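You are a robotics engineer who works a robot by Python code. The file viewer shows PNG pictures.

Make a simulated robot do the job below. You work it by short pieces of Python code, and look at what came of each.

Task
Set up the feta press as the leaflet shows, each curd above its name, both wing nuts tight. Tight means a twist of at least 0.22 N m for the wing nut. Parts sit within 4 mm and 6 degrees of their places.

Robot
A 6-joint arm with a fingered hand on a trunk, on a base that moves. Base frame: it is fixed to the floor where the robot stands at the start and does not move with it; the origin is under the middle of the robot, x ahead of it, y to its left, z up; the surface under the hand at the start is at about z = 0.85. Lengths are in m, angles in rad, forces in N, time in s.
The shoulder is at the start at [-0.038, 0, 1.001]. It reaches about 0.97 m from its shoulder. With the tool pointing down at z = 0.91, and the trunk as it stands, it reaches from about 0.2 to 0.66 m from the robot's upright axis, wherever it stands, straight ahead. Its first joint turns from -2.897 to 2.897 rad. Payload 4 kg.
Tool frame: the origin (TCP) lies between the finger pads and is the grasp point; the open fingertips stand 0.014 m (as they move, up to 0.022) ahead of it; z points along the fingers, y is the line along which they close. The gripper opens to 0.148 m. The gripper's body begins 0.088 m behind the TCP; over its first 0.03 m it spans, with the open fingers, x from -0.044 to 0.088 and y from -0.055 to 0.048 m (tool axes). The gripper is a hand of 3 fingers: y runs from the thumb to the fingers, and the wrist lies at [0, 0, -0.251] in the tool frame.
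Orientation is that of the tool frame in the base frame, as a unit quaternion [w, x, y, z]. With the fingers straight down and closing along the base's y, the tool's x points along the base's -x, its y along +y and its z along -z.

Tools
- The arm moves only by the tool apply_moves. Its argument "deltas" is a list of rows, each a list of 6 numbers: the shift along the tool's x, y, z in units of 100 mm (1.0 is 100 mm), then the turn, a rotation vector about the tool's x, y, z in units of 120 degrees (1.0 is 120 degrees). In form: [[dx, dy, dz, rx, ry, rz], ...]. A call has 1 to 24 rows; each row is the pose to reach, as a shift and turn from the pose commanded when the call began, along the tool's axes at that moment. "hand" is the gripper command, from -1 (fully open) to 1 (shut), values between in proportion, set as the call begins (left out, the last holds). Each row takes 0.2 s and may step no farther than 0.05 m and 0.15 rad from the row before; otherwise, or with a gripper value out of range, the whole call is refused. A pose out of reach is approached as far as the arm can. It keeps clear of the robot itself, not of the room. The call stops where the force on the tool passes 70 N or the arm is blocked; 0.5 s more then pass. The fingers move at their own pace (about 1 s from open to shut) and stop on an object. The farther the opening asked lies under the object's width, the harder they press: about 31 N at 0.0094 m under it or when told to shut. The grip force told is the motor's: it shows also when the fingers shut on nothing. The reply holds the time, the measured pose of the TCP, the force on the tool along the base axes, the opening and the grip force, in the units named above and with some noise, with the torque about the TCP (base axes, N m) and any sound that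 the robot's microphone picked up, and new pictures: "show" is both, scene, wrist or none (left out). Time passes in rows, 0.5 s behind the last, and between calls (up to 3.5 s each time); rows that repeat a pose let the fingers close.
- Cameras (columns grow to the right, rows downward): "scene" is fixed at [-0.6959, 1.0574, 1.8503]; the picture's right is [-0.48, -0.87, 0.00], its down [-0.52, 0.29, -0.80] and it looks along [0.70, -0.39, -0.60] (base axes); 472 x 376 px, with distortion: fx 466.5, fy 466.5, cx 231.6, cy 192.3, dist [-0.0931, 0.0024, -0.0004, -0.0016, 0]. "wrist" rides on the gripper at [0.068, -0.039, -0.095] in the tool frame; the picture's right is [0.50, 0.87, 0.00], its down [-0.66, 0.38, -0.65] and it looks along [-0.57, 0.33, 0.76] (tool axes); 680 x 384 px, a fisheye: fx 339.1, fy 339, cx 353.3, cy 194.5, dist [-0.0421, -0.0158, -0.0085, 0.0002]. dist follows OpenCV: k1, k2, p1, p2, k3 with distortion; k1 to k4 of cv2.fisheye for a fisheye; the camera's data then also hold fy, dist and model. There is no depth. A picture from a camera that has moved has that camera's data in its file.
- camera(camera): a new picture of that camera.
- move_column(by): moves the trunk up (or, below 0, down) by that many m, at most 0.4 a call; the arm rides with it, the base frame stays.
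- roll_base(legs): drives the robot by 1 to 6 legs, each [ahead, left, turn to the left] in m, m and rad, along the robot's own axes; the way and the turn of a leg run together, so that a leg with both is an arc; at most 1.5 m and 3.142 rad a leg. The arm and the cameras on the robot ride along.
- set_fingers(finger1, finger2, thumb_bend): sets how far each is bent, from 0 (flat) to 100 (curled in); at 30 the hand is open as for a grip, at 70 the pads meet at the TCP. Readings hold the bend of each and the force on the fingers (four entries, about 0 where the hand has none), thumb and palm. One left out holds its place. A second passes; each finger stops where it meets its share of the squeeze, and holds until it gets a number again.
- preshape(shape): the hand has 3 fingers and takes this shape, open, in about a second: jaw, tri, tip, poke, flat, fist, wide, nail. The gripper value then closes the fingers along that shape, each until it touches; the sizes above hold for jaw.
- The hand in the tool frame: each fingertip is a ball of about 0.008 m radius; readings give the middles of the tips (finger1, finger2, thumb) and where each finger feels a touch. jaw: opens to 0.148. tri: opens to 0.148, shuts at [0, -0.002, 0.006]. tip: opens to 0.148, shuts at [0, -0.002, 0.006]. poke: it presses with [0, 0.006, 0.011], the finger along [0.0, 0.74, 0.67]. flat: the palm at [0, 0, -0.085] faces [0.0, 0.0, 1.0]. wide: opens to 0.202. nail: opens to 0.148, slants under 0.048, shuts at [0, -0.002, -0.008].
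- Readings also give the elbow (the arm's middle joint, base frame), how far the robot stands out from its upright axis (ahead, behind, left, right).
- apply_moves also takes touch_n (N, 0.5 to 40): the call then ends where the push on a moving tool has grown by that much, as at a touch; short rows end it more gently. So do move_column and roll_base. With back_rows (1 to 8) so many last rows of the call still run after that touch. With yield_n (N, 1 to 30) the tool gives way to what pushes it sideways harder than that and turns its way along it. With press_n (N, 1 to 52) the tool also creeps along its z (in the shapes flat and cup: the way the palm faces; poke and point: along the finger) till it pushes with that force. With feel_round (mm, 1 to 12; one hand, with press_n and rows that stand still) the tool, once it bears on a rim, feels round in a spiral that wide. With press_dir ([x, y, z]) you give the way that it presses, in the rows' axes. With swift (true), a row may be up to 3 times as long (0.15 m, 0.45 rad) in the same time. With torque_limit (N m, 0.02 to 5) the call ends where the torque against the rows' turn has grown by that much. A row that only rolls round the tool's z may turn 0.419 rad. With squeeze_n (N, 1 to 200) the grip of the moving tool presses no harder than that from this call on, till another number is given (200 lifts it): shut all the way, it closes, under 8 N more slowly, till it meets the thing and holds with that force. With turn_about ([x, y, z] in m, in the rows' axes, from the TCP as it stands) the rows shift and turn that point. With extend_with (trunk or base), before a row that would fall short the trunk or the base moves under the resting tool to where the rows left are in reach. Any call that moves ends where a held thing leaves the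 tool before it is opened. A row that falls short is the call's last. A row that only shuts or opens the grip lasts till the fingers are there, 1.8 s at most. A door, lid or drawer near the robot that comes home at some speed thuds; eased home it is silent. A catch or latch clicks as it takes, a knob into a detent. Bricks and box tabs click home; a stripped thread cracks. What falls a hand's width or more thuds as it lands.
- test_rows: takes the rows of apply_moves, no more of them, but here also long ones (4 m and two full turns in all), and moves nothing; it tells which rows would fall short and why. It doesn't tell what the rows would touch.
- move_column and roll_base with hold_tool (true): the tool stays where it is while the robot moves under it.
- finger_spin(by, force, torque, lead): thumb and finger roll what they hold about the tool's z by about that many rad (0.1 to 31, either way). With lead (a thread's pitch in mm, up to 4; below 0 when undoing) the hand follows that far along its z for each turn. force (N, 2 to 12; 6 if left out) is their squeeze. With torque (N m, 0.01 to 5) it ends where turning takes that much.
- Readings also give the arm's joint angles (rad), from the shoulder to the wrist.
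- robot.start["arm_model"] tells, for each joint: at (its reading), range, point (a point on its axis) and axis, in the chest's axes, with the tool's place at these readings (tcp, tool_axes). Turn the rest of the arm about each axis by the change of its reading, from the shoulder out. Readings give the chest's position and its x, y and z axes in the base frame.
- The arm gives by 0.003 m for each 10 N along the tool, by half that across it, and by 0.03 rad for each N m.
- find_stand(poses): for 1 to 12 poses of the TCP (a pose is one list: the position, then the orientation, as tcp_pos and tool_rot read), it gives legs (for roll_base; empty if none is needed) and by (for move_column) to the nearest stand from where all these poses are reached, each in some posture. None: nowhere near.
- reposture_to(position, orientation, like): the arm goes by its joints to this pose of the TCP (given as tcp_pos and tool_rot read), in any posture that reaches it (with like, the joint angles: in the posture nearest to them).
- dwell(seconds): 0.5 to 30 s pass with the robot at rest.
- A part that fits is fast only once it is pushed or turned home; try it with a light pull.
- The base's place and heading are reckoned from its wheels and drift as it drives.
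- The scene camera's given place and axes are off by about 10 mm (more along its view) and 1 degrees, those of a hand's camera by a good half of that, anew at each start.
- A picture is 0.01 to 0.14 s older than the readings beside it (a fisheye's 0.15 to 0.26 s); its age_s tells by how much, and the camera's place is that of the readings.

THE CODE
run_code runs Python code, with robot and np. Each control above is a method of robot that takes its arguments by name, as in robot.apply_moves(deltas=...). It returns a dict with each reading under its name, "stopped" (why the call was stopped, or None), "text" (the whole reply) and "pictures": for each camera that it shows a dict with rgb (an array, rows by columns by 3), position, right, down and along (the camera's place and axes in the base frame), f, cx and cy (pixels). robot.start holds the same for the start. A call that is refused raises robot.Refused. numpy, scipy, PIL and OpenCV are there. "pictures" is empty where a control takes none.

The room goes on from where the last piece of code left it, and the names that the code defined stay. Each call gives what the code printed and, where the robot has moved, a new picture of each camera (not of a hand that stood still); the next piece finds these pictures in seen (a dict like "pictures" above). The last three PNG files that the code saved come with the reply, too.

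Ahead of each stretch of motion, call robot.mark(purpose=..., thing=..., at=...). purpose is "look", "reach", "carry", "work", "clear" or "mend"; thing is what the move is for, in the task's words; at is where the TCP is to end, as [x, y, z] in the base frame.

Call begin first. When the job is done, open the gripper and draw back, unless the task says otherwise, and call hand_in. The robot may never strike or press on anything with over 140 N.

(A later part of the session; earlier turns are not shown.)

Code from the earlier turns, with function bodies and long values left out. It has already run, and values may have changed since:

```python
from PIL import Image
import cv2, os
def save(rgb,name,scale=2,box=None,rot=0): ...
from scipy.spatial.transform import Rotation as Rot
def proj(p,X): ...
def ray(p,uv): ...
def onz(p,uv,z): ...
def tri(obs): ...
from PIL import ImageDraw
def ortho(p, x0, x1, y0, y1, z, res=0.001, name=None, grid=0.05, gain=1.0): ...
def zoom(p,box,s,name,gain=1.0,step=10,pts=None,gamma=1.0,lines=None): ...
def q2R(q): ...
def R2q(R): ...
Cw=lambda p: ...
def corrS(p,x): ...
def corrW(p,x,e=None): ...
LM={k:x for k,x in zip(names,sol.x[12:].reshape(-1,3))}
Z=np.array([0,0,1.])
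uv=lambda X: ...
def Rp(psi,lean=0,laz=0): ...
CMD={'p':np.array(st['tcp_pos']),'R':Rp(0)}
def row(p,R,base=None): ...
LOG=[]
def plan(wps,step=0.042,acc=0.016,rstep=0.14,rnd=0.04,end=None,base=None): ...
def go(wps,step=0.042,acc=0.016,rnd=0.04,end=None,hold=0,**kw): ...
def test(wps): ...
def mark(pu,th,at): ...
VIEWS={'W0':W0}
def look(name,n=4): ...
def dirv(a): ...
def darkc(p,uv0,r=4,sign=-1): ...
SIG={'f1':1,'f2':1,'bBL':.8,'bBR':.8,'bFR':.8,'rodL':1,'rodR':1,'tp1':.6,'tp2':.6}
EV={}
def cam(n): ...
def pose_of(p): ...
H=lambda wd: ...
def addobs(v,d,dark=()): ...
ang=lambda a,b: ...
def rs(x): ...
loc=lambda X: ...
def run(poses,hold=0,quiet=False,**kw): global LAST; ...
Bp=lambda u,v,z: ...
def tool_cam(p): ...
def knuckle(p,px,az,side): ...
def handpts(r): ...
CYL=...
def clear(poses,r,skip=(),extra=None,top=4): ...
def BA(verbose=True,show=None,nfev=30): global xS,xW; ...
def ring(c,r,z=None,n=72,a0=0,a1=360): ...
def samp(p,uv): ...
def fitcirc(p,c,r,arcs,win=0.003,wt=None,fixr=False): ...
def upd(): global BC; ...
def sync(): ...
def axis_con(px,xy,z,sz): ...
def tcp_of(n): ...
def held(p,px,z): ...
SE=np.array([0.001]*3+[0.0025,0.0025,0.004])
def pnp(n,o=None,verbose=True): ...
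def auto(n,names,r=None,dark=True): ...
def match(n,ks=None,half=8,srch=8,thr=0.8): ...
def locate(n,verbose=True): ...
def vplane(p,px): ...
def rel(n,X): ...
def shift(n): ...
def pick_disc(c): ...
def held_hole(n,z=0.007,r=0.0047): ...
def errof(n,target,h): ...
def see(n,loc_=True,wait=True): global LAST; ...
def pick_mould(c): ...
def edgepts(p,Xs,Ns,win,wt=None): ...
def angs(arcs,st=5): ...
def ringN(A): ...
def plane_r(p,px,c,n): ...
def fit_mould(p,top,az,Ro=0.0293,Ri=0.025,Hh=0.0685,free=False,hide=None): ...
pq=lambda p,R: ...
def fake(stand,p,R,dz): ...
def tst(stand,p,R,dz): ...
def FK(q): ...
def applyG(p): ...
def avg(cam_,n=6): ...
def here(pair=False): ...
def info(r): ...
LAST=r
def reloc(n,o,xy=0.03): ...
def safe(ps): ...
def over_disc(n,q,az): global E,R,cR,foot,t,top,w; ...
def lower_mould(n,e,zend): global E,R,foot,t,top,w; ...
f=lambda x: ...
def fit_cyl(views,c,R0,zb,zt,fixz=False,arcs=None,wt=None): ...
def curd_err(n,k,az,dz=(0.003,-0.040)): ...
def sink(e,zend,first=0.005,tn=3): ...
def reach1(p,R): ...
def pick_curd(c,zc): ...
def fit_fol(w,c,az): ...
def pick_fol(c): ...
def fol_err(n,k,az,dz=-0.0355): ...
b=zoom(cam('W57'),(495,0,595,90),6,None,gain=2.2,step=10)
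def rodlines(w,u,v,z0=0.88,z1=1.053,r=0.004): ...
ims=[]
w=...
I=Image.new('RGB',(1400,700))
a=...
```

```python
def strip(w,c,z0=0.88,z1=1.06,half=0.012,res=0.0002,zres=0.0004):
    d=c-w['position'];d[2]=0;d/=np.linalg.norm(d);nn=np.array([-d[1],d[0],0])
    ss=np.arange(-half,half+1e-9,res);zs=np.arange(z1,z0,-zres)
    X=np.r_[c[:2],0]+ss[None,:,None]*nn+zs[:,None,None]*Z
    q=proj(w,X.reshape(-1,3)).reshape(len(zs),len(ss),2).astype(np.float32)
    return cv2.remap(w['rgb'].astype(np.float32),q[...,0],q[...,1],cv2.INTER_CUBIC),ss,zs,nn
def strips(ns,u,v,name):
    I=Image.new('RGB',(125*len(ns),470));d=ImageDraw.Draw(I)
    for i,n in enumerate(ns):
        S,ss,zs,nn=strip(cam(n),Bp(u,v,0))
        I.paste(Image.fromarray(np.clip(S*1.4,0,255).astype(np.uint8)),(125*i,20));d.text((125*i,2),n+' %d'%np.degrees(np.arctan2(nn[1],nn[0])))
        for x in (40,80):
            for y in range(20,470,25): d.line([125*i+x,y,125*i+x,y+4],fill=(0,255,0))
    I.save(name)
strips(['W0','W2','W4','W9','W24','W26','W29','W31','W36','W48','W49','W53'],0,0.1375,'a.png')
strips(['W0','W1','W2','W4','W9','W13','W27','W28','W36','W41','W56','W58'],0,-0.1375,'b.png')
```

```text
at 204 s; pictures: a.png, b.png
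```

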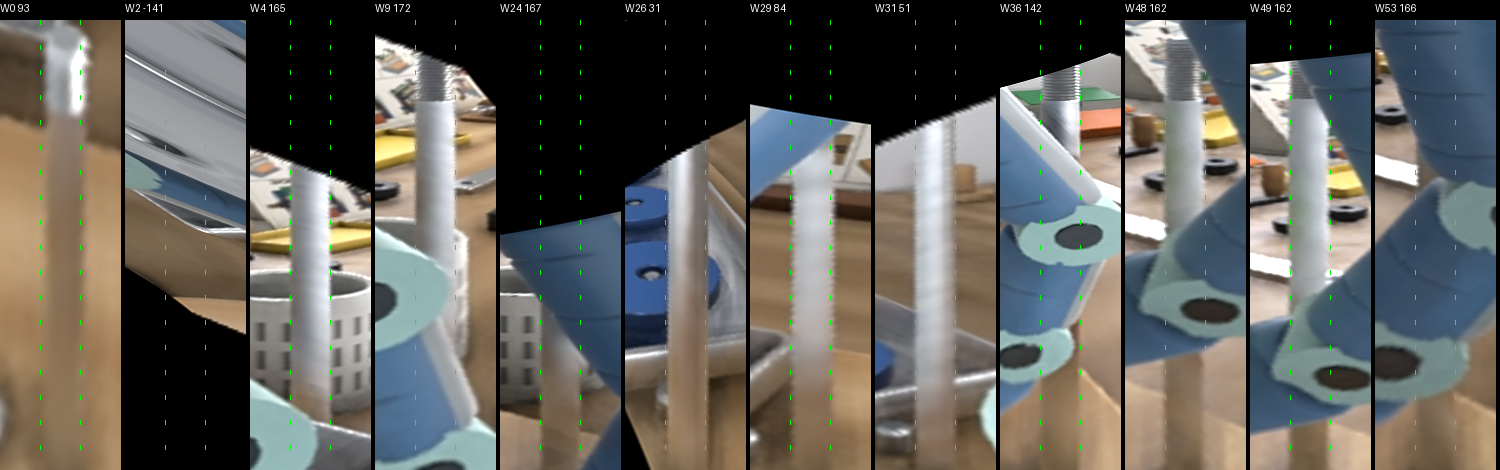

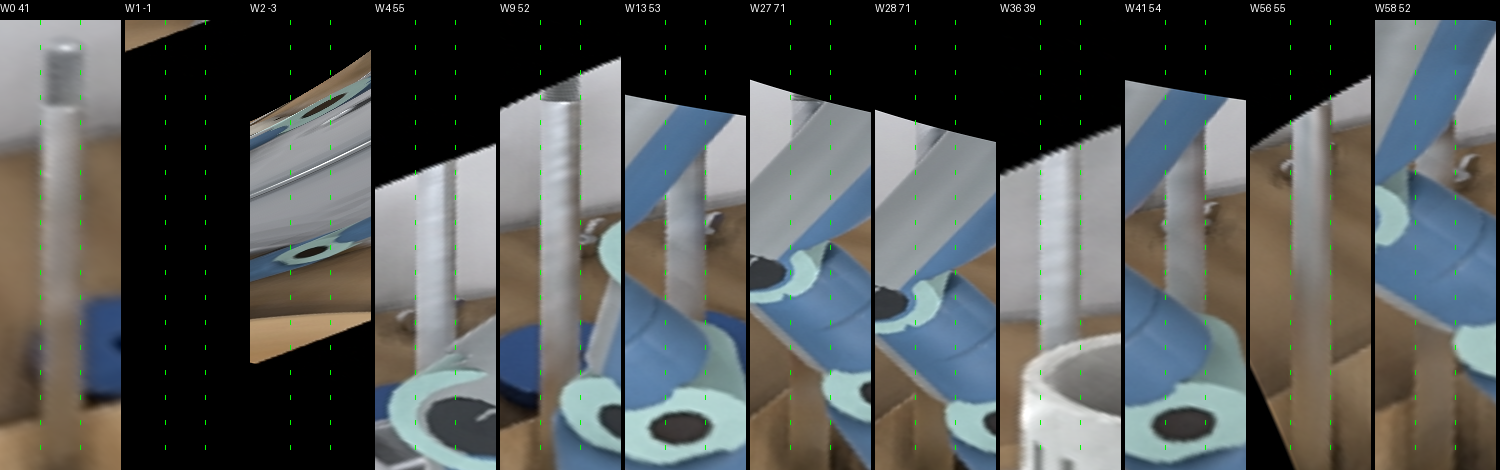

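```python
print(SE,SIG)
RL=Bp(0.0003,0.1379,1.053);RR=Bp(0.0001,-0.1375,1.053)
LM['barL']=Bp(0.2824,0.1118,0.8633);LM['barR']=Bp(0.2815,-0.1636,0.8633)
shift('W59')
CYL['sR']=(0.0015,-0.072,0.011,0.981)
p0=CMD['p'].copy()
tgt=Bp(0.274,-0.026,0.90)
ps=plan([(p0+[0,0,0.036],None),(Bp(0.09,-0.06,1.012),Rp(-46)),(Bp(0.262,-0.028,0.95),Rp(-70.07)),(tgt,None)],rnd=0.025)
c=clear(ps[:5],0.028,top=5);c=clear(ps,0.045,top=8);print(safe(ps))
```

```text
[0.001  0.001  0.001  0.0025 0.0025 0.004 ] {'f1': 1, 'f2': 1, 'bBL': 0.8, 'bBR': 0.8, 'bFR': 0.8, 'rodL': 1, 'rodR': 1, 'tp1': 0.6, 'tp2': 0.6, 'pBL': 0.8, 'tp3': 0.6, 'pFR': 0.6, 'pFL': 0.6, 'bFL': 0.8, 'slvR': 0.8, 'cW': 0.8, 'cO': 0.8, 'cG': 0.8, 'qL': 0.5, 'qM': 0.5, 'qR': 0.5, 'f3': 0.8, 'm1': 0.6, 'm2': 0.6}
5 rows [('sR', (0.007, 1)), ('sM', (0.01, 0)), ('mR', (0.012, 0)), ('mM', (0.015, 0)), ('rodR', (0.025, 0))]
11 rows [('sM', (-0.0, 0)), ('mM', (0.012, 0)), ('sR', (0.015, 2)), ('mR', (0.016, 0)), ('bar', (0.021, 10)), ('rodR', (0.025, 0)), ('leaf0', (0.028, 10)), ('leaf1', (0.039, 10))]
True
at 204 s; pictures: scene, wrist
```

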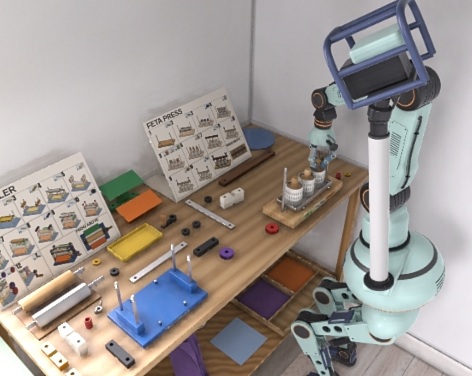

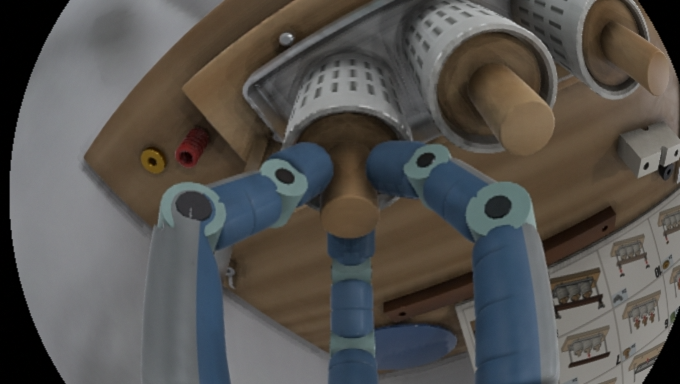

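```python
tgt=Bp(0.2745,-0.026,0.905)
ps=plan([(p0+[0,0,0.036],None),(Bp(0.09,-0.06,1.012),Rp(-46)),(Bp(0.262,-0.028,0.95),Rp(-70.07)),(tgt,None)],rnd=0.025)
mark('clear','follower',p0+[0,0,0.036])
run([(CMD['p'],CMD['R'])],hold=0,hand=H(0.04))
mark('reach','bar',np.r_[tgt[:2],0.866])
run(ps)
w=see('W60');print(loc(tcp_of('W60')[0]))
def barlines(c,yaw,z,R=None):
    a=dirv(20.12+90+yaw);b=dirv(20.12+yaw);s=np.linspace(-0.1557,0.1557,40)[:,None];c=np.r_[c[:2],z]
    return [c+s*a+0.016*b,c+s*a-0.016*b,c+s*a-0.016*b-Z*0.0125,ring(c+0.1377*a,0.005),ring(c-0.1377*a,0.005)]
zoom(w,(0,0,680,384),2,'a.png',gain=1.6,step=0,lines=[proj(w,L) for L in barlines((LM['barL']+LM['barR'])/2,-0.19,0.8633)])
```

```text
t 204.5 stop: None | tcp [0.3679, 0.1183, 0.9734] d_mm [ 1.2 -2.1 -0.6] drot [ 0.0026  0.0012 -0.0041] F [0.1, -1.0, 0.4] M [-0.01, 0.0, 0.03] w 0.0403 gf 0.0 [0.0, 0.1, 0.1, 0.1, 0.0, 0.1]
    ['mean force: [0.0, -0.2, -0.25]']
t 207.2 stop: None | tcp [0.6094, 0.2522, 0.9057] d_mm [ 1.7 -3.   0.7] drot [-0.0016  0.0011  0.0023] F [0.7, -0.1, -0.5] M [0.02, -0.05, -0.01] w 0.0386 gf 0.0 [0.0, 0.0, 0.1, 0.1, 0.0, 0.1]
few landmarks ['barR']
pnp [-0.0005 -0.0002 -0.0002  0.0001  0.0002 -0.001 ] sd [0.0007 0.0008 0.0007] {'barR': (-0.0, -0.0)}
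[ 0.274  -0.026   0.9069]
at 208 s; pictures: scene, wrist, a.png
```

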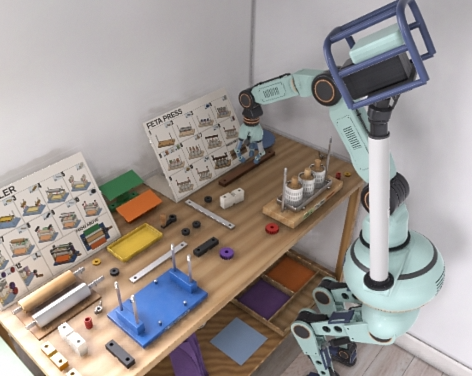

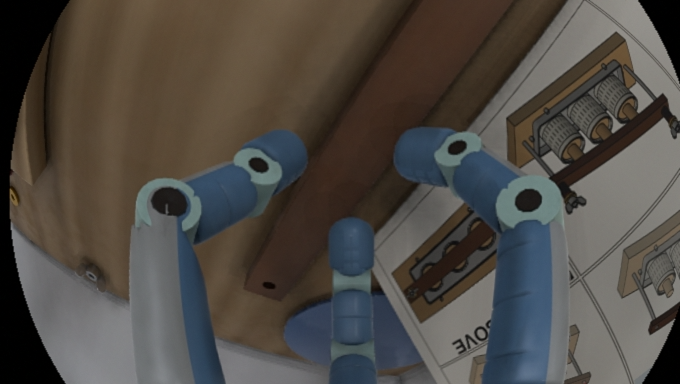

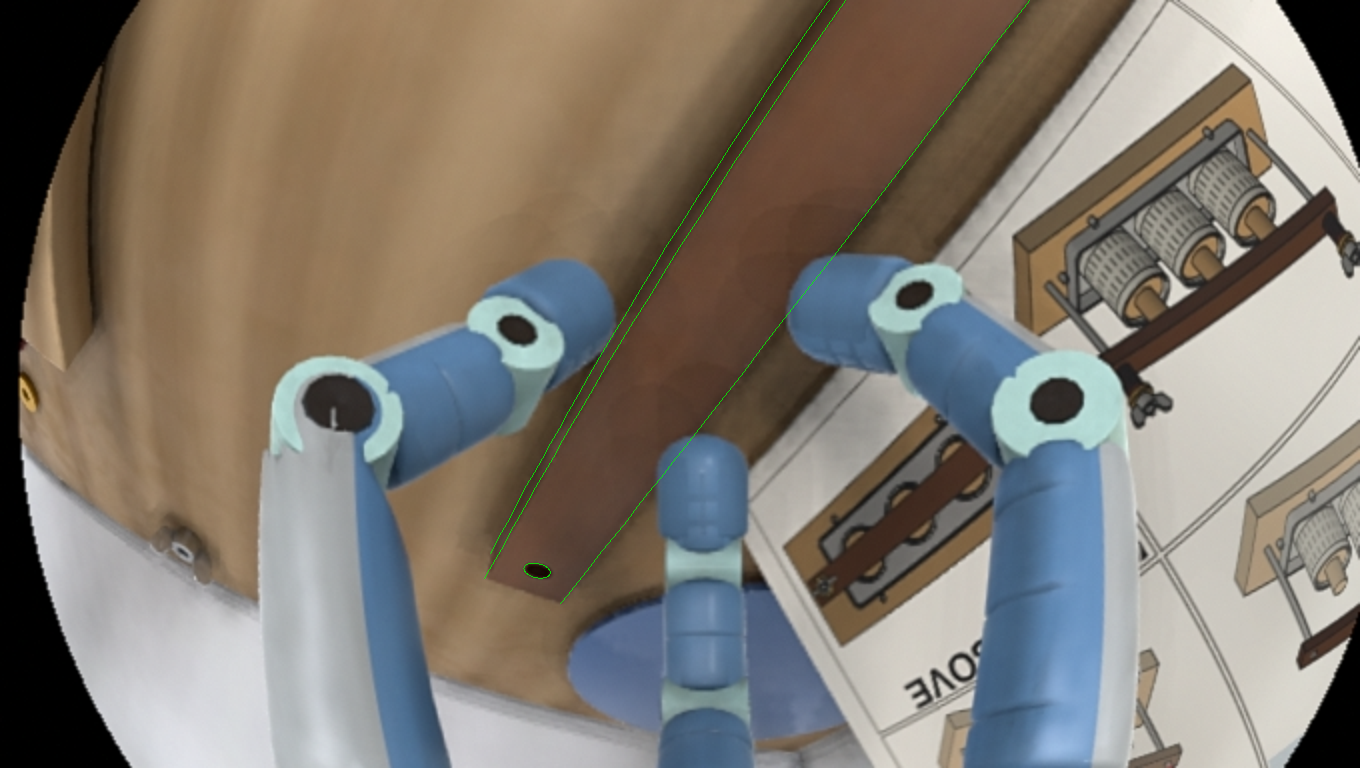

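```python
shift('W60')
c=Bp(0.2743,-0.026,0)
go([([c[0],c[1],0.871],None)],step=0.012,acc=0.006,end=0.008,hand=H(0.074))
r=go([([c[0],c[1],0.860],None)],step=0.003,acc=0.003,touch_n=2.5)
print(r['fingertips'])
if CMD['p'][2]<0.868:
    r=run([(CMD['p']+[0,0,0.0005],CMD['R'])],hold=4,hand=1,squeeze_n=18)
    print(r['fingertips'])
    w=see('W61',wait=False);print(loc(tcp_of('W61')[0]))
    zoom(w,(0,0,680,384),2,'a.png',gain=1.6,step=0,lines=[proj(w,L) for L in barlines((LM['barL']+LM['barR'])/2,-0.19,0.8633)])
```

```text
t 208.9 stop: None | tcp [0.6101, 0.2536, 0.8796] d_mm [ 2.6 -1.5  8.6] drot [ 0.003  -0.0167 -0.0005] F [-1.0, -0.2, 20.7] M [0.11, -0.41, 0.0] w 0.0737 gf 0.1 [9.8, 10.5, 0.0, 0.1, 0.0, 0.0]
    ['touch: [[0.0407, 0.0193, 0.0144], [-0.0407, 0.0193, 0.0134], -]']
t 209.7 stop: stopped in row 2: the force on the tool changed by as much as was asked; the commanded pose now lies on the row's line, as far along as the tool got | tcp [0.6106, 0.2537, 0.8818] d_mm [ 3.1 -1.4 10.8] drot [ 0.0086 -0.0157  0.0012] F [-0.1, -0.2, 6.6] M [0.03, -0.12, -0.02] w 0.0743 gf 0.1 [3.2, 3.2, 0.0, 0.1, 0.0, 0.0]
    ['touch: [[0.0423, 0.021, 0.0163], [-0.0416, 0.02, 0.0153], -]']
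[[0.0392, 0.0238, 0.0063], [-0.0385, 0.0223, 0.0061], [0.0003, -0.0453, 0.0064]]
at 210 s; pictures: scene, wrist
```

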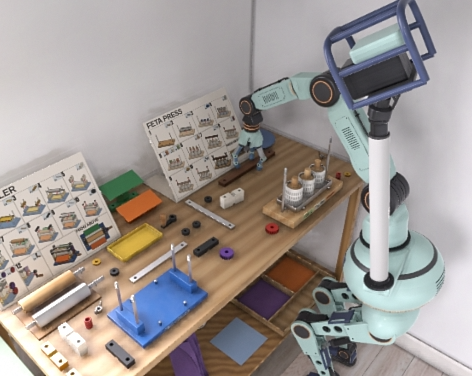

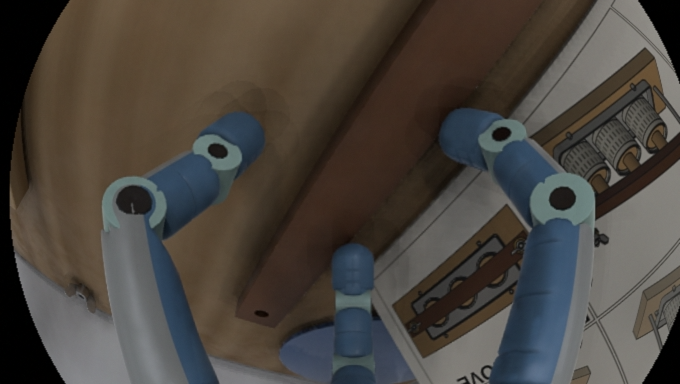

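```python
print(LAST['text'])
w=see('W61',wait=False);print(loc(tcp_of('W61')[0]))
print('leaflet foot',loc(onz(w,[(377,265),(480,128),(560,28)],0.851)))
zoom(w,(0,0,680,384),2,'a.png',gain=1.6,step=0,lines=[proj(w,L) for L in barlines((LM['barL']+LM['barR'])/2,-0.19,0.8633)]+[proj(w,[Bp(0.33,v,0.851) for v in np.linspace(-0.108,0.1,30)])])
```

```text
t: 209.7
tcp_pos: [0.6131, 0.2554, 0.8818]
tool_rot: [0.004, 0.576, 0.817, 0.008]
wrist_force: [-0.1, -0.2, 6.6]
moment: [0.03, -0.12, -0.02]
width: 0.0743
finger_force: 0.1
shape: jaw
bend: [49.0, 49.0, 50.0]
finger forces: [3.2, 3.2, 0.0, 0.1, 0.0, 0.0]
fingertips: [[0.0392, 0.0238, 0.0063], [-0.0385, 0.0223, 0.0061], [0.0003, -0.0453, 0.0064]]
touch: [[0.0423, 0.021, 0.0163], [-0.0416, 0.02, 0.0153], -]
joint angles: [0.161, 0.396, 0.0, 1.564, 0.038, 0.97, -0.03]
elbow: [0.3178, 0.1587, 1.2929]
joints allow a turn about the tool's z of: [2.967, -2.967]
trunk travel left (down, up): [-0.15, 0.167]
robot x, y, heading: [0.1231, 0.0847, 0.491]
stands out: [0.564, 0.316, 0.329, 0.26]
chest position: [0.0655, 0.0567, 1.0059]
chest axes: [[0.8647, 0.4626, -0.1956], [-0.4717, 0.8817, 0.0], [0.1725, 0.0923, 0.9807]]
stopped in row 2: the force on the tool changed by as much as was asked; the commanded pose now lies on the row's line, as far along as the tool got
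few landmarks ['barR']
pnp [-0.0004 -0.0001 -0.0002  0.0002  0.0001 -0.0008] sd [0.0007 0.0008 0.0006] {'barR': (-0.0, -0.0)}
[ 0.2765 -0.0264  0.8814]
leaflet foot [[ 0.3307 -0.0896  0.851 ]
 [ 0.3202  0.0136  0.851 ]
 [ 0.3207  0.0748  0.851 ]]
at 210 s; pictures: a.png
```

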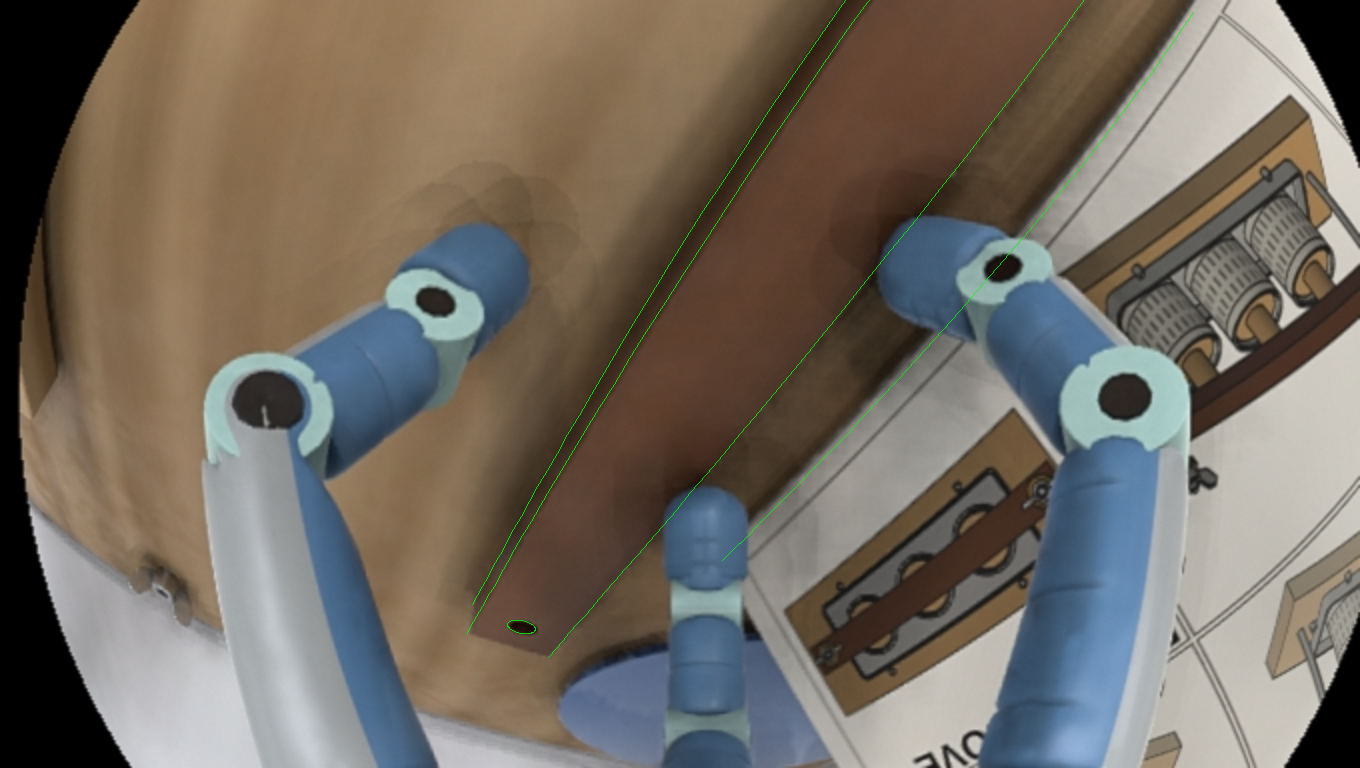

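```python
CMD['p'][2]=0.8795
mark('mend','bar',Bp(0.290,-0.026,0.866))
go([(Bp(0.278,-0.026,0.886),None),(Bp(0.290,-0.026,0.884),None)],step=0.012,acc=0.007,rnd=0.003,hand=H(0.064))
w=see('W62');t,R=tcp_of('W62');print(loc(t),loc(t+np.array(LAST['fingertips'])@R.T),Rot.from_matrix(R@CMD['R'].T).as_rotvec())
zoom(w,(0,0,680,384),2,'a.png',gain=1.6,step=0,lines=[proj(w,L) for L in barlines((LM['barL']+LM['barR'])/2,-0.19,0.8633)])
```

```text
t 210.8 stop: None | tcp [0.6225, 0.2592, 0.8833] d_mm [ 0.3 -1.3 -0.7] drot [ 0.0028  0.0005 -0.0016] F [0.6, -0.6, -0.4] M [0.04, -0.01, 0.02] w 0.0631 gf 0.1 [0.0, 0.0, 0.0, 0.0, 0.1, 0.0]
few landmarks ['barR']
pnp [-0.0005  0.0002 -0.0013  0.0007  0.0003 -0.0009] sd [0.0007 0.0009 0.0007] {'barR': (-0.0, -0.1)}
[ 0.2907 -0.0255  0.8832] [[ 0.3102  0.009   0.8772]
 [ 0.3102 -0.0601  0.8768]
 [ 0.2507 -0.0256  0.8776]] [ 0.0013  0.0014 -0.0026]
at 211 s; pictures: scene, wrist, a.png
```

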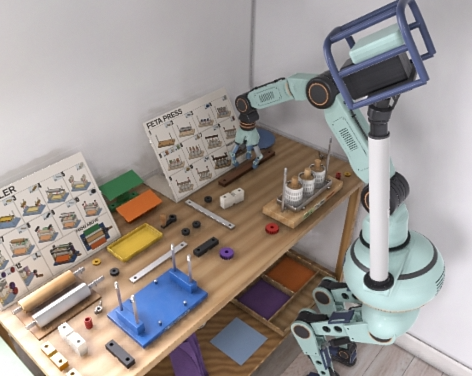

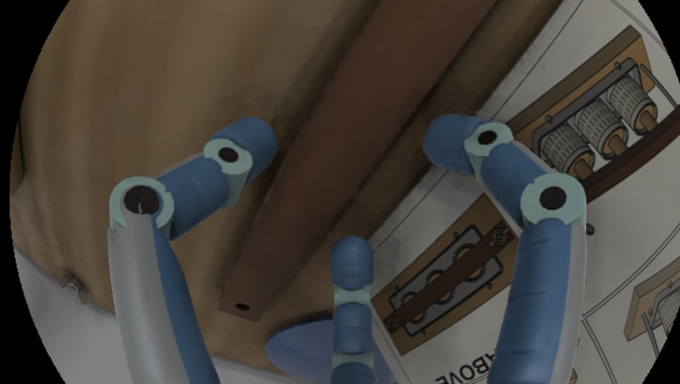

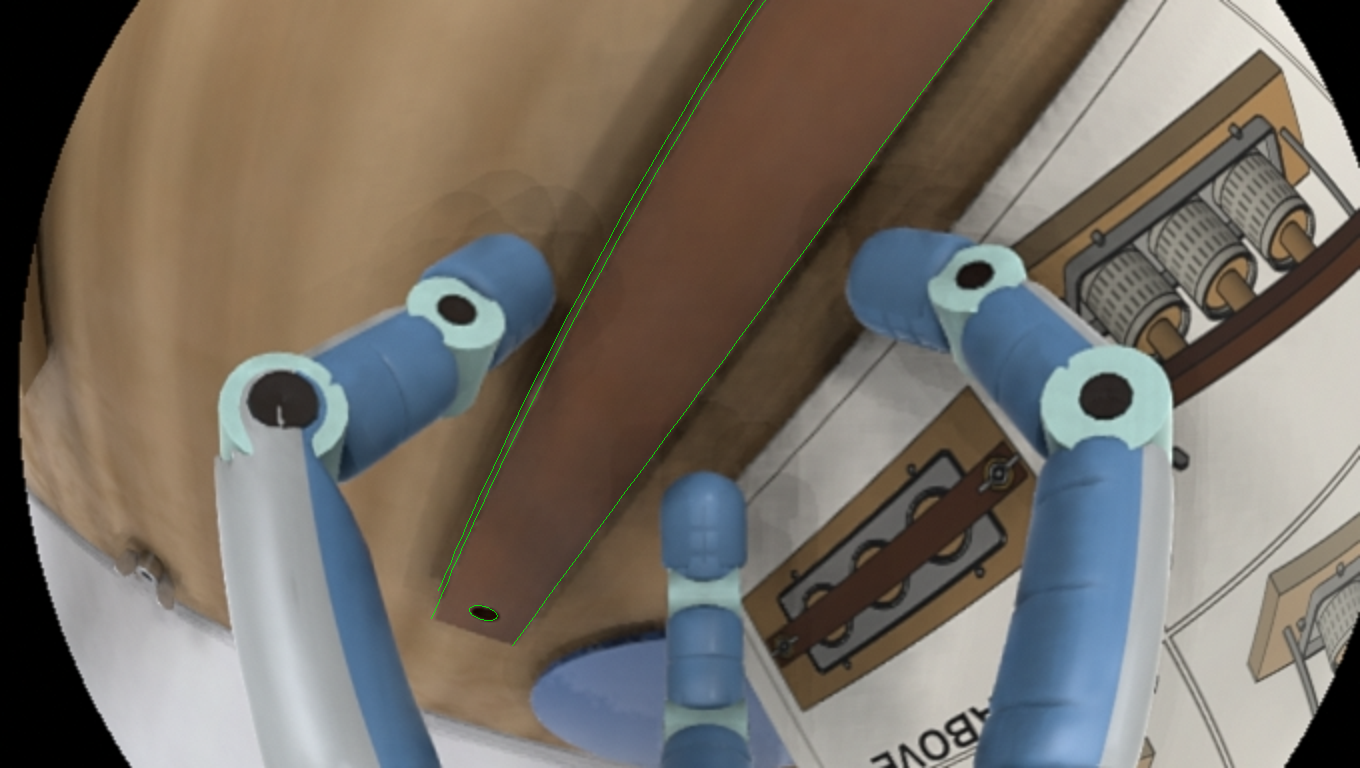

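```python
shift('W62')
c=Bp(0.2905,-0.0258,0)
mark('reach','bar',[c[0],c[1],0.866])
r=go([([c[0],c[1],0.860],None)],step=0.005,acc=0.005,end=0.002,touch_n=2.5)
print(CMD['p'])
if CMD['p'][2]<0.8695:
    r=run([(CMD['p']+[0,0,0.0005],CMD['R'])],hold=4,hand=1,squeeze_n=18)
    print(r['fingertips'])
    w=see('W63',wait=False);print(loc(tcp_of('W63')[0]))
    zoom(w,(0,0,680,384),2,'a.png',gain=1.6,step=0,lines=[proj(w,L) for L in barlines((LM['barL']+LM['barR'])/2,-0.19,0.8633)])
```

```text
t 213.0 stop: stopped in row 6: the force on the tool changed by as much as was asked; the commanded pose now lies on the row's line, as far along as the tool got | tcp [0.6241, 0.2595, 0.8653] d_mm [ 1.5 -1.5  0.5] drot [ 0.0011  0.0016 -0.0005] F [-0.8, 0.0, 0.1] M [-0.01, 0.02, -0.01] w 0.0636 gf 0.0 [0.2, 0.6, 0.1, 0.0, 0.0, 0.0]
    ['touch: [-, [-0.0348, 0.0197, 0.0146], -]']
[0.6226 0.261  0.8648]
t 215.0 stop: None | tcp [0.624, 0.2594, 0.8652] d_mm [ 1.4 -1.6 -0.1] drot [ 0.0028  0.0005 -0.0016] F [-0.9, 0.2, 0.6] M [0.02, 0.0, 0.02] w 0.0373 gf 18.1 [9.5, 10.0, 0.0, 0.0, 18.5, 0.0]
    ['mean force: [0.29, -0.08, 0.4]', 'touch: [[0.0086, 0.0062, 0.0032], [-0.006, 0.0067, 0.0034], [0.0005, -0.0271, 0.0053]]']
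[[0.0083, 0.011, 0.0006], [-0.0059, 0.011, 0.0007], [0.0002, -0.0306, 0.006]]
few landmarks ['barR']
pnp [ 0.0026  0.0009 -0.0004  0.0003  0.0001  0.003 ] sd [0.0011 0.0013 0.0007] {'barR': (0.1, -0.0)}
[ 0.2924 -0.0264  0.8643]
at 215 s; pictures: scene, wrist, a.png
```

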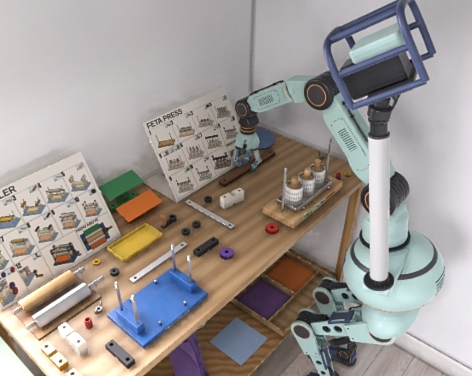

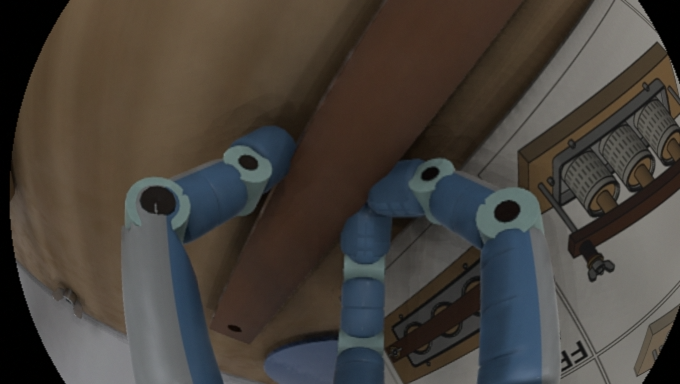

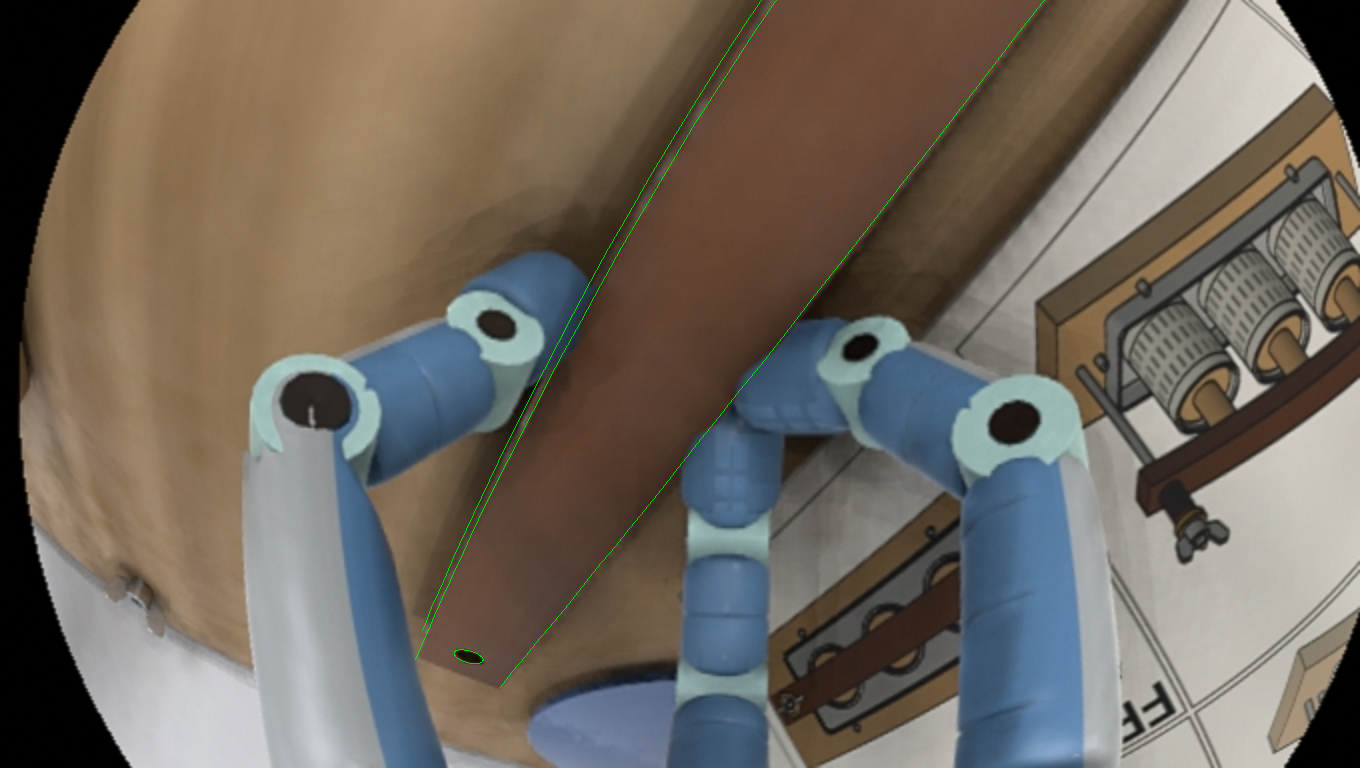

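```python
print(LAST['text'])
mark('mend','bar',CMD['p'])
r=robot.set_fingers(finger1=55,finger2=55);LAST=r;print(r['text'])
r=robot.set_fingers(thumb_bend=72);LAST=r;print(r['text'])
```

```text
t: 215.0
tcp_pos: [0.6265, 0.2611, 0.8652]
tool_rot: [-0.001, 0.577, 0.816, 0.001]
wrist_force: [-0.9, 0.2, 0.6]
mean force: [0.29, -0.08, 0.4]
moment: [0.02, 0.0, 0.02]
width: 0.0373
finger_force: 18.1
shape: jaw
bend: [70.0, 70.0, 57.0]
finger forces: [9.5, 10.0, 0.0, 0.0, 18.5, 0.0]
fingertips: [[0.0083, 0.011, 0.0006], [-0.0059, 0.011, 0.0007], [0.0002, -0.0306, 0.006]]
touch: [[0.0086, 0.0062, 0.0032], [-0.006, 0.0067, 0.0034], [0.0005, -0.0271, 0.0053]]
joint angles: [0.161, 0.461, 0.0, 1.499, 0.038, 0.988, -0.028]
elbow: [0.3323, 0.1624, 1.2752]
joints allow a turn about the tool's z of: [2.967, -2.967]
trunk travel left (down, up): [-0.15, 0.167]
robot x, y, heading: [0.123, 0.0847, 0.491]
stands out: [0.574, 0.316, 0.329, 0.26]
chest position: [0.0658, 0.0569, 1.006]
chest axes: [[0.8646, 0.4626, -0.196], [-0.4717, 0.8817, 0.0], [0.1729, 0.0925, 0.9806]]
t: 216.3
tcp_pos: [0.6265, 0.261, 0.8653]
tool_rot: [-0.001, 0.577, 0.817, 0.001]
wrist_force: [-0.6, -0.5, -0.2]
mean force: [-0.37, -0.09, -0.04]
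moment: [-0.02, 0.0, 0.02]
width: 0.0437
finger_force: 0.6
shape: fingers
bend: [59.0, 61.0, 56.0]
finger forces: [0.0, 0.1, 0.0, 0.0, 0.4, 0.0]
fingertips: [[0.0254, 0.02, -0.0008], [-0.0221, 0.0188, -0.003], [0.0005, -0.0318, 0.0062]]
touch: [-, -, [0.0, -0.0251, 0.0055]]
joint angles: [0.161, 0.461, 0.0, 1.499, 0.038, 0.988, -0.028]
elbow: [0.3323, 0.1624, 1.2752]
trunk travel left (down, up): [-0.15, 0.167]
robot x, y, heading: [0.123, 0.0847, 0.491]
stands out: [0.58, 0.316, 0.329, 0.26]
chest position: [0.0658, 0.0569, 1.006]
chest axes: [[0.8646, 0.4626, -0.196], [-0.4717, 0.8818, 0.0], [0.1728, 0.0925, 0.9806]]
t: 217.6
tcp_pos: [0.626, 0.2602, 0.8685]
tool_rot: [-0.001, 0.577, 0.816, 0.0]
wrist_force: [-2.3, -1.7, 7.5]
mean force: [-2.17, -0.8, 5.02]
moment: [-0.08, 0.12, 0.0]
width: 0.0376
finger_force: 8.2
shape: fingers
bend: [55.0, 55.0, 69.0]
finger forces: [2.2, 2.9, 0.0, 0.1, 10.9, 0.0]
fingertips: [[0.0286, 0.0249, -0.0005], [-0.0294, 0.0262, -0.0001], [0.0008, -0.0177, 0.0094]]
touch: [[0.0291, 0.0203, 0.0027], [-0.0285, 0.0191, 0.0033], [-0.0003, -0.0159, 0.0149]]
joint angles: [0.161, 0.457, 0.0, 1.492, 0.038, 1.0, -0.028]
elbow: [0.3335, 0.1638, 1.2738]
trunk travel left (down, up): [-0.15, 0.167]
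robot x, y, heading: [0.123, 0.0847, 0.491]
stands out: [0.582, 0.316, 0.329, 0.26]
chest position: [0.0652, 0.0567, 1.006]
chest axes: [[0.8648, 0.4626, -0.1953], [-0.4717, 0.8817, -0.0001], [0.1721, 0.0922, 0.9807]]
at 218 s; pictures: scene, wrist
```

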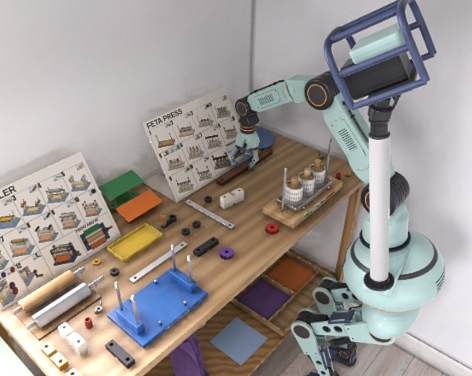

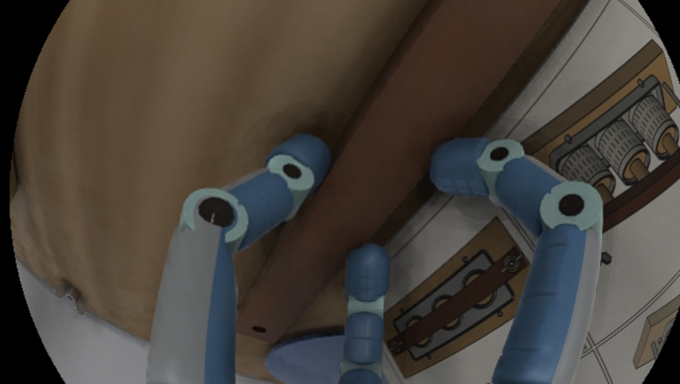

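```python
w=see('W64',loc_=False);print(LAST['text'][:700])
print(loc(tcp_of('W64')[0]))
zoom(w,(0,0,680,384),2,'a.png',gain=1.6,step=0,lines=[proj(w,L) for L in barlines((LM['barL']+LM['barR'])/2,-0.19,0.8633)]+[proj(w,[Bp(0.321,v,0.851) for v in np.linspace(-0.108,0.1,30)])])
for t in LOG:
    if 'bend' in t:
        d=dict(l.split(': ',1) for l in t.split('\n') if ': ' in l)
        if float(d['finger_force'])>3: print(d['t'],d['shape'],d['bend'],d['finger forces'],d['fingertips'])
```

```text
t: 218.1
tcp_pos: [0.6268, 0.2598, 0.8687]
tool_rot: [-0.001, 0.577, 0.816, 0.0]
wrist_force: [0.1, -0.1, 8.4]
mean force: [-0.13, 0.0, 8.39]
moment: [-0.05, 0.12, -0.01]
width: 0.0372
finger_force: 10.6
shape: fingers
bend: [56.0, 55.0, 69.0]
finger forces: [4.7, 5.2, 0.0, 0.1, 12.5, 0.0]
fingertips: [[0.0291, 0.0228, -0.0005], [-0.0283, 0.0239, 0.0001], [-0.0006, -0.0188, 0.0112]]
touch: [[0.0287, 0.018, 0.0062], [-0.0288, 0.0189, 0.0036], [0.0, -0.0168, 0.0132]]
joint angles: [0.161, 0.457, 0.0, 1.491, 0.037, 0.998, -0.026]
elbow: [0.3335, 0.1638, 1.2738]
trunk travel left (down, up): [-0.15, 0.167]
robot x, y, heading: [0.1231, 0.0847, 0.491]
stands out: [0.583, 0.316, 0.329, 0.26]
chest
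[ 0.292  -0.026   0.8699]
11.2 jaw [43.0, 38.0, 41.0] [6.5, 12.3, 0.1, 0.1, 6.1, 0.0] [[0.0519, 0.025, 0.008], [-0.0576, 0.0328, 0.0053], [-0.0001, -0.0625, 0.0084]]
12.9 jaw [43.0, 37.0, 41.0] [5.4, 11.1, 0.0, 0.0, 5.2, 0.0] [[0.0513, 0.0262, 0.008], [-0.0602, 0.0323, 0.0056], [0.0001, -0.0616, 0.0077]]
13.5 jaw [43.0, 38.0, 41.0] [5.7, 11.7, 0.1, 0.1, 5.6, 0.1] [[0.052, 0.0257, 0.0074], [-0.0593, 0.0331, 0.0052], [-0.0001, -0.062, 0.0079]]
14.8 jaw [44.0, 38.0, 41.0] [6.1, 12.3, 0.1, 0.1, 6.1, 0.0] [[0.052, 0.0257, 0.0074], [-0.0601, 0.033, 0.0062], [-0.0003, -0.0617, 0.0086]]
15.7 jaw [44.0, 37.0, 41.0] [10.2, 12.4, 0.0, 0.1, 5.5, 0.0] [[0.0503, 0.0247, 0.0081], [-0.0601, 0.0326, 0.006], [-0.0003, -0.0617, 0.0086]]
24.7 jaw [58.0, 58.0, 58.0] [6.6, 6.3, 0.0, 0.0, 6.1, 0.0] [[0.0259, 0.0151, 0.0053], [-0.0252, 0.0149, 0.0052], [0.0003, -0.0284, 0.0064]]
27.0 jaw [58.0, 58.0, 58.0] [7.0, 7.3, 0.0, 0.0, 6.5, 0.0] [[0.0259, 0.0151, 0.0053], [-0.0252, 0.0149, 0.0052], [0.0, -0.0277, 0.0056]]
28.3 jaw [58.0, 58.0, 58.0] [6.9, 7.2, 0.0, 0.0, 6.4, 0.0] [[0.0259, 0.0151, 0.0053], [-0.0252, 0.0149, 0.0052], [0.0, -0.0277, 0.0056]]
29.6 jaw [58.0, 58.0, 58.0] [7.9, 6.2, 0.0, 0.0, 6.1, 0.1] [[0.0259, 0.0151, 0.0053], [-0.0252, 0.0149, 0.0052], [-0.0002, -0.0287, 0.0054]]
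31.3 jaw [58.0, 58.0, 58.0] [7.0, 9.6, 0.0, 0.0, 6.4, 0.1] [[0.0259, 0.0151, 0.0053], [-0.0253, 0.014, 0.0065], [0.0005, -0.0299, 0.0057]]
40.8 jaw [58.0, 58.0, 59.0] [6.6, 6.2, 0.0, 0.0, 6.9, 0.1] [[0.0268, 0.016, 0.0059], [-0.0264, 0.0148, 0.0062], [-0.0004, -0.0276, 0.0062]]
43.9 jaw [58.0, 58.0, 59.0] [6.9, 6.5, 0.0, 0.1, 6.7, 0.1] [[0.0268, 0.016, 0.0059], [-0.0261, 0.0157, 0.0046], [-0.0004, -0.0276, 0.0062]]
44.5 jaw [58.0, 58.0, 59.0] [6.9, 6.5, 0.1, 0.0, 6.8, 0.0] [[0.0268, 0.016, 0.0059], [-0.0261, 0.0157, 0.0046], [-0.0004, -0.0276, 0.0062]]
46.3 jaw [57.0, 59.0, 59.0] [7.4, 9.3, 0.0, 0.1, 7.5, 0.1] [[0.027, 0.0148, 0.0056], [-0.0256, 0.0147, 0.0059], [-0.0004, -0.0276, 0.0062]]
56.9 jaw [58.0, 59.0, 59.0] [7.8, 7.1, 0.0, 0.0, 7.4, 0.0] [[0.0268, 0.0164, 0.0058], [-0.0262, 0.0149, 0.0053], [-0.0002, -0.0291, 0.0069]]
60.4 jaw [58.0, 59.0, 59.0] [7.9, 6.8, 0.0, 0.0, 7.8, 0.0] [[0.0268, 0.0164, 0.0058], [-0.025, 0.0152, 0.0049], [-0.0002, -0.0291, 0.0069]]
62.2 jaw [58.0, 59.0, 59.0] [10.1, 10.7, 0.1, 0.0, 8.5, 0.0] [[0.027, 0.0154, 0.0059], [-0.025, 0.0152, 0.0049], [-0.0002, -0.0291, 0.0069]]
71.7 jaw [55.0, 55.0, 56.0] [6.5, 7.5, 0.0, 0.0, 7.5, 0.0] [[0.031, 0.0187, 0.0064], [-0.0308, 0.0176, 0.0065], [0.0004, -0.0344, 0.0052]]
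75.2 jaw [55.0, 55.0, 56.0] [6.2, 8.2, 0.0, 0.0, 8.2, 0.1] [[0.0309, 0.0182, 0.0061], [-0.0312, 0.0175, 0.0061], [0.0004, -0.0344, 0.0052]]
77.6 jaw [55.0, 55.0, 56.0] [7.2, 8.3, 0.0, 0.1, 8.1, 0.1] [[0.0299, 0.0176, 0.0053], [-0.0312, 0.0175, 0.0061], [0.0004, -0.0344, 0.0052]]
91.0 jaw [55.0, 56.0, 56.0] [7.2, 6.5, 0.1, 0.1, 7.7, 0.0] [[0.0309, 0.0196, 0.0061], [-0.0301, 0.0178, 0.0067], [0.0001, -0.0331, 0.0061]]
94.3 jaw [55.0, 56.0, 56.0] [7.2, 6.4, 0.0, 0.0, 7.5, 0.1] [[0.0309, 0.0196, 0.0061], [-0.0299, 0.0174, 0.0058], [0.0001, -0.0331, 0.0061]]
95.7 jaw [54.0, 56.0, 56.0] [7.7, 6.6, 0.1, 0.0, 8.1, 0.0] [[0.0323, 0.0185, 0.0063], [-0.0292, 0.018, 0.0046], [0.0001, -0.0331, 0.0061]]
97.9 jaw [55.0, 56.0, 56.0] [8.1, 7.1, 0.0, 0.0, 7.8, 0.1] [[0.0303, 0.0184, 0.004], [-0.0287, 0.0169, 0.0061], [0.0, -0.0339, 0.0058]]
107.6 jaw [55.0, 56.0, 56.0] [6.7, 6.7, 0.1, 0.1, 6.5, 0.0] [[0.0309, 0.0188, 0.0046], [-0.0299, 0.0172, 0.0063], [0.0004, -0.0342, 0.0064]]
111.5 jaw [55.0, 56.0, 56.0] [6.4, 7.0, 0.0, 0.1, 6.2, 0.0] [[0.0309, 0.0188, 0.0046], [-0.0299, 0.0172, 0.0063], [0.0004, -0.0324, 0.0055]]
113.9 jaw [55.0, 56.0, 56.0] [7.2, 7.5, 0.0, 0.0, 6.4, 0.0] [[0.0309, 0.0188, 0.0046], [-0.0303, 0.0175, 0.0056], [0.0004, -0.0324, 0.0055]]
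123.3 jaw [58.0, 59.0, 59.0] [5.2, 4.9, 0.0, 0.1, 5.5, 0.0] [[0.0261, 0.0165, 0.0063], [-0.025, 0.0148, 0.0063], [-0.0005, -0.0272, 0.006]]
126.8 jaw [58.0, 59.0, 59.0] [5.8, 4.9, 0.1, 0.0, 5.5, 0.0] [[0.0279, 0.0149, 0.0065], [-0.0246, 0.0145, 0.0045], [-0.0005, -0.0272, 0.006]]
129.7 jaw [58.0, 59.0, 59.0] [7.4, 5.2, 0.0, 0.0, 5.6, 0.0] [[0.0265, 0.0149, 0.0058], [-0.0246, 0.0145, 0.0045], [-0.0005, -0.0272, 0.006]]
139.4 jaw [58.0, 58.0, 59.0] [4.7, 4.4, 0.0, 0.0, 5.2, 0.1] [[0.0262, 0.016, 0.0054], [-0.0261, 0.0159, 0.0054], [-0.0002, -0.0265, 0.0064]]
143.0 jaw [58.0, 58.0, 59.0] [5.3, 4.7, 0.0, 0.1, 4.5, 0.0] [[0.0258, 0.0154, 0.0067], [-0.0261, 0.0159, 0.0054], [-0.0002, -0.0265, 0.0064]]
145.9 jaw [58.0, 58.0, 59.0] [6.5, 4.8, 0.0, 0.1, 4.8, 0.1] [[0.0258, 0.0154, 0.0067], [-0.0261, 0.0159, 0.0054], [-0.0002, -0.0265, 0.0064]]
155.3 jaw [58.0, 59.0, 57.0] [5.5, 4.8, 0.0, 0.1, 4.8, 0.1] [[0.0258, 0.0142, 0.0065], [-0.026, 0.0137, 0.0065], [0.0002, -0.03, 0.0047]]
159.4 jaw [58.0, 59.0, 57.0] [5.2, 4.3, 0.1, 0.0, 4.5, 0.0] [[0.0258, 0.0142, 0.0065], [-0.025, 0.0138, 0.0054], [0.0002, -0.03, 0.0047]]
162.0 jaw [59.0, 59.0, 57.0] [5.2, 4.1, 0.0, 0.1, 4.5, 0.0] [[0.0258, 0.0141, 0.0054], [-0.025, 0.0138, 0.0054], [0.0002, -0.03, 0.0047]]
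170.7 jaw [65.0, 65.0, 65.0] [7.5, 7.5, 0.1, 0.1, 7.3, 0.0] [[0.0143, 0.0075, 0.0064], [-0.015, 0.0083, 0.0063], [0.0, -0.0167, 0.0058]]
173.9 jaw [66.0, 65.0, 65.0] [7.1, 7.6, 0.1, 0.0, 7.3, 0.0] [[0.0143, 0.0075, 0.0064], [-0.015, 0.0083, 0.0063], [-0.0007, -0.0153, 0.0051]]
176.5 jaw [66.0, 65.0, 65.0] [7.1, 7.4, 0.1, 0.1, 7.4, 0.0] [[0.0146, 0.0075, 0.0048], [-0.0152, 0.0073, 0.0054], [0.0, -0.0157, 0.0051]]
184.4 jaw [65.0, 66.0, 64.0] [4.9, 4.4, 0.0, 0.1, 4.7, 0.0] [[0.0147, 0.0083, 0.0057], [-0.0138, 0.0086, 0.0052], [0.0005, -0.0169, 0.005]]
187.3 jaw [66.0, 66.0, 64.0] [7.0, 6.2, 0.0, 0.0, 6.7, 0.0] [[0.0145, 0.0084, 0.0058], [-0.0138, 0.0086, 0.0052], [0.0005, -0.0169, 0.005]]
189.7 jaw [66.0, 66.0, 64.0] [7.3, 7.0, 0.1, 0.1, 7.3, 0.1] [[0.0145, 0.0084, 0.0058], [-0.0138, 0.0086, 0.0052], [0.0005, -0.0169, 0.005]]
197.8 jaw [66.0, 65.0, 64.0] [4.7, 4.4, 0.0, 0.0, 4.1, 0.0] [[0.0129, 0.0075, 0.0049], [-0.0163, 0.0085, 0.0048], [0.0002, -0.0164, 0.0047]]
201.1 jaw [66.0, 65.0, 64.0] [4.4, 4.9, 0.0, 0.0, 4.7, 0.0] [[0.0129, 0.0075, 0.0049], [-0.0164, 0.0086, 0.0053], [0.0002, -0.0164, 0.0047]]
203.6 jaw [66.0, 65.0, 64.0] [4.9, 5.7, 0.1, 0.0, 5.0, 0.0] [[0.0148, 0.0083, 0.0049], [-0.0149, 0.0084, 0.0051], [0.0002, -0.0164, 0.0047]]
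215.0 jaw [70.0, 70.0, 57.0] [9.5, 10.0, 0.0, 0.0, 18.5, 0.0] [[0.0083, 0.011, 0.0006], [-0.0059, 0.011, 0.0007], [0.0002, -0.0306, 0.006]]
at 218 s; pictures: scene, wrist, a.png
```

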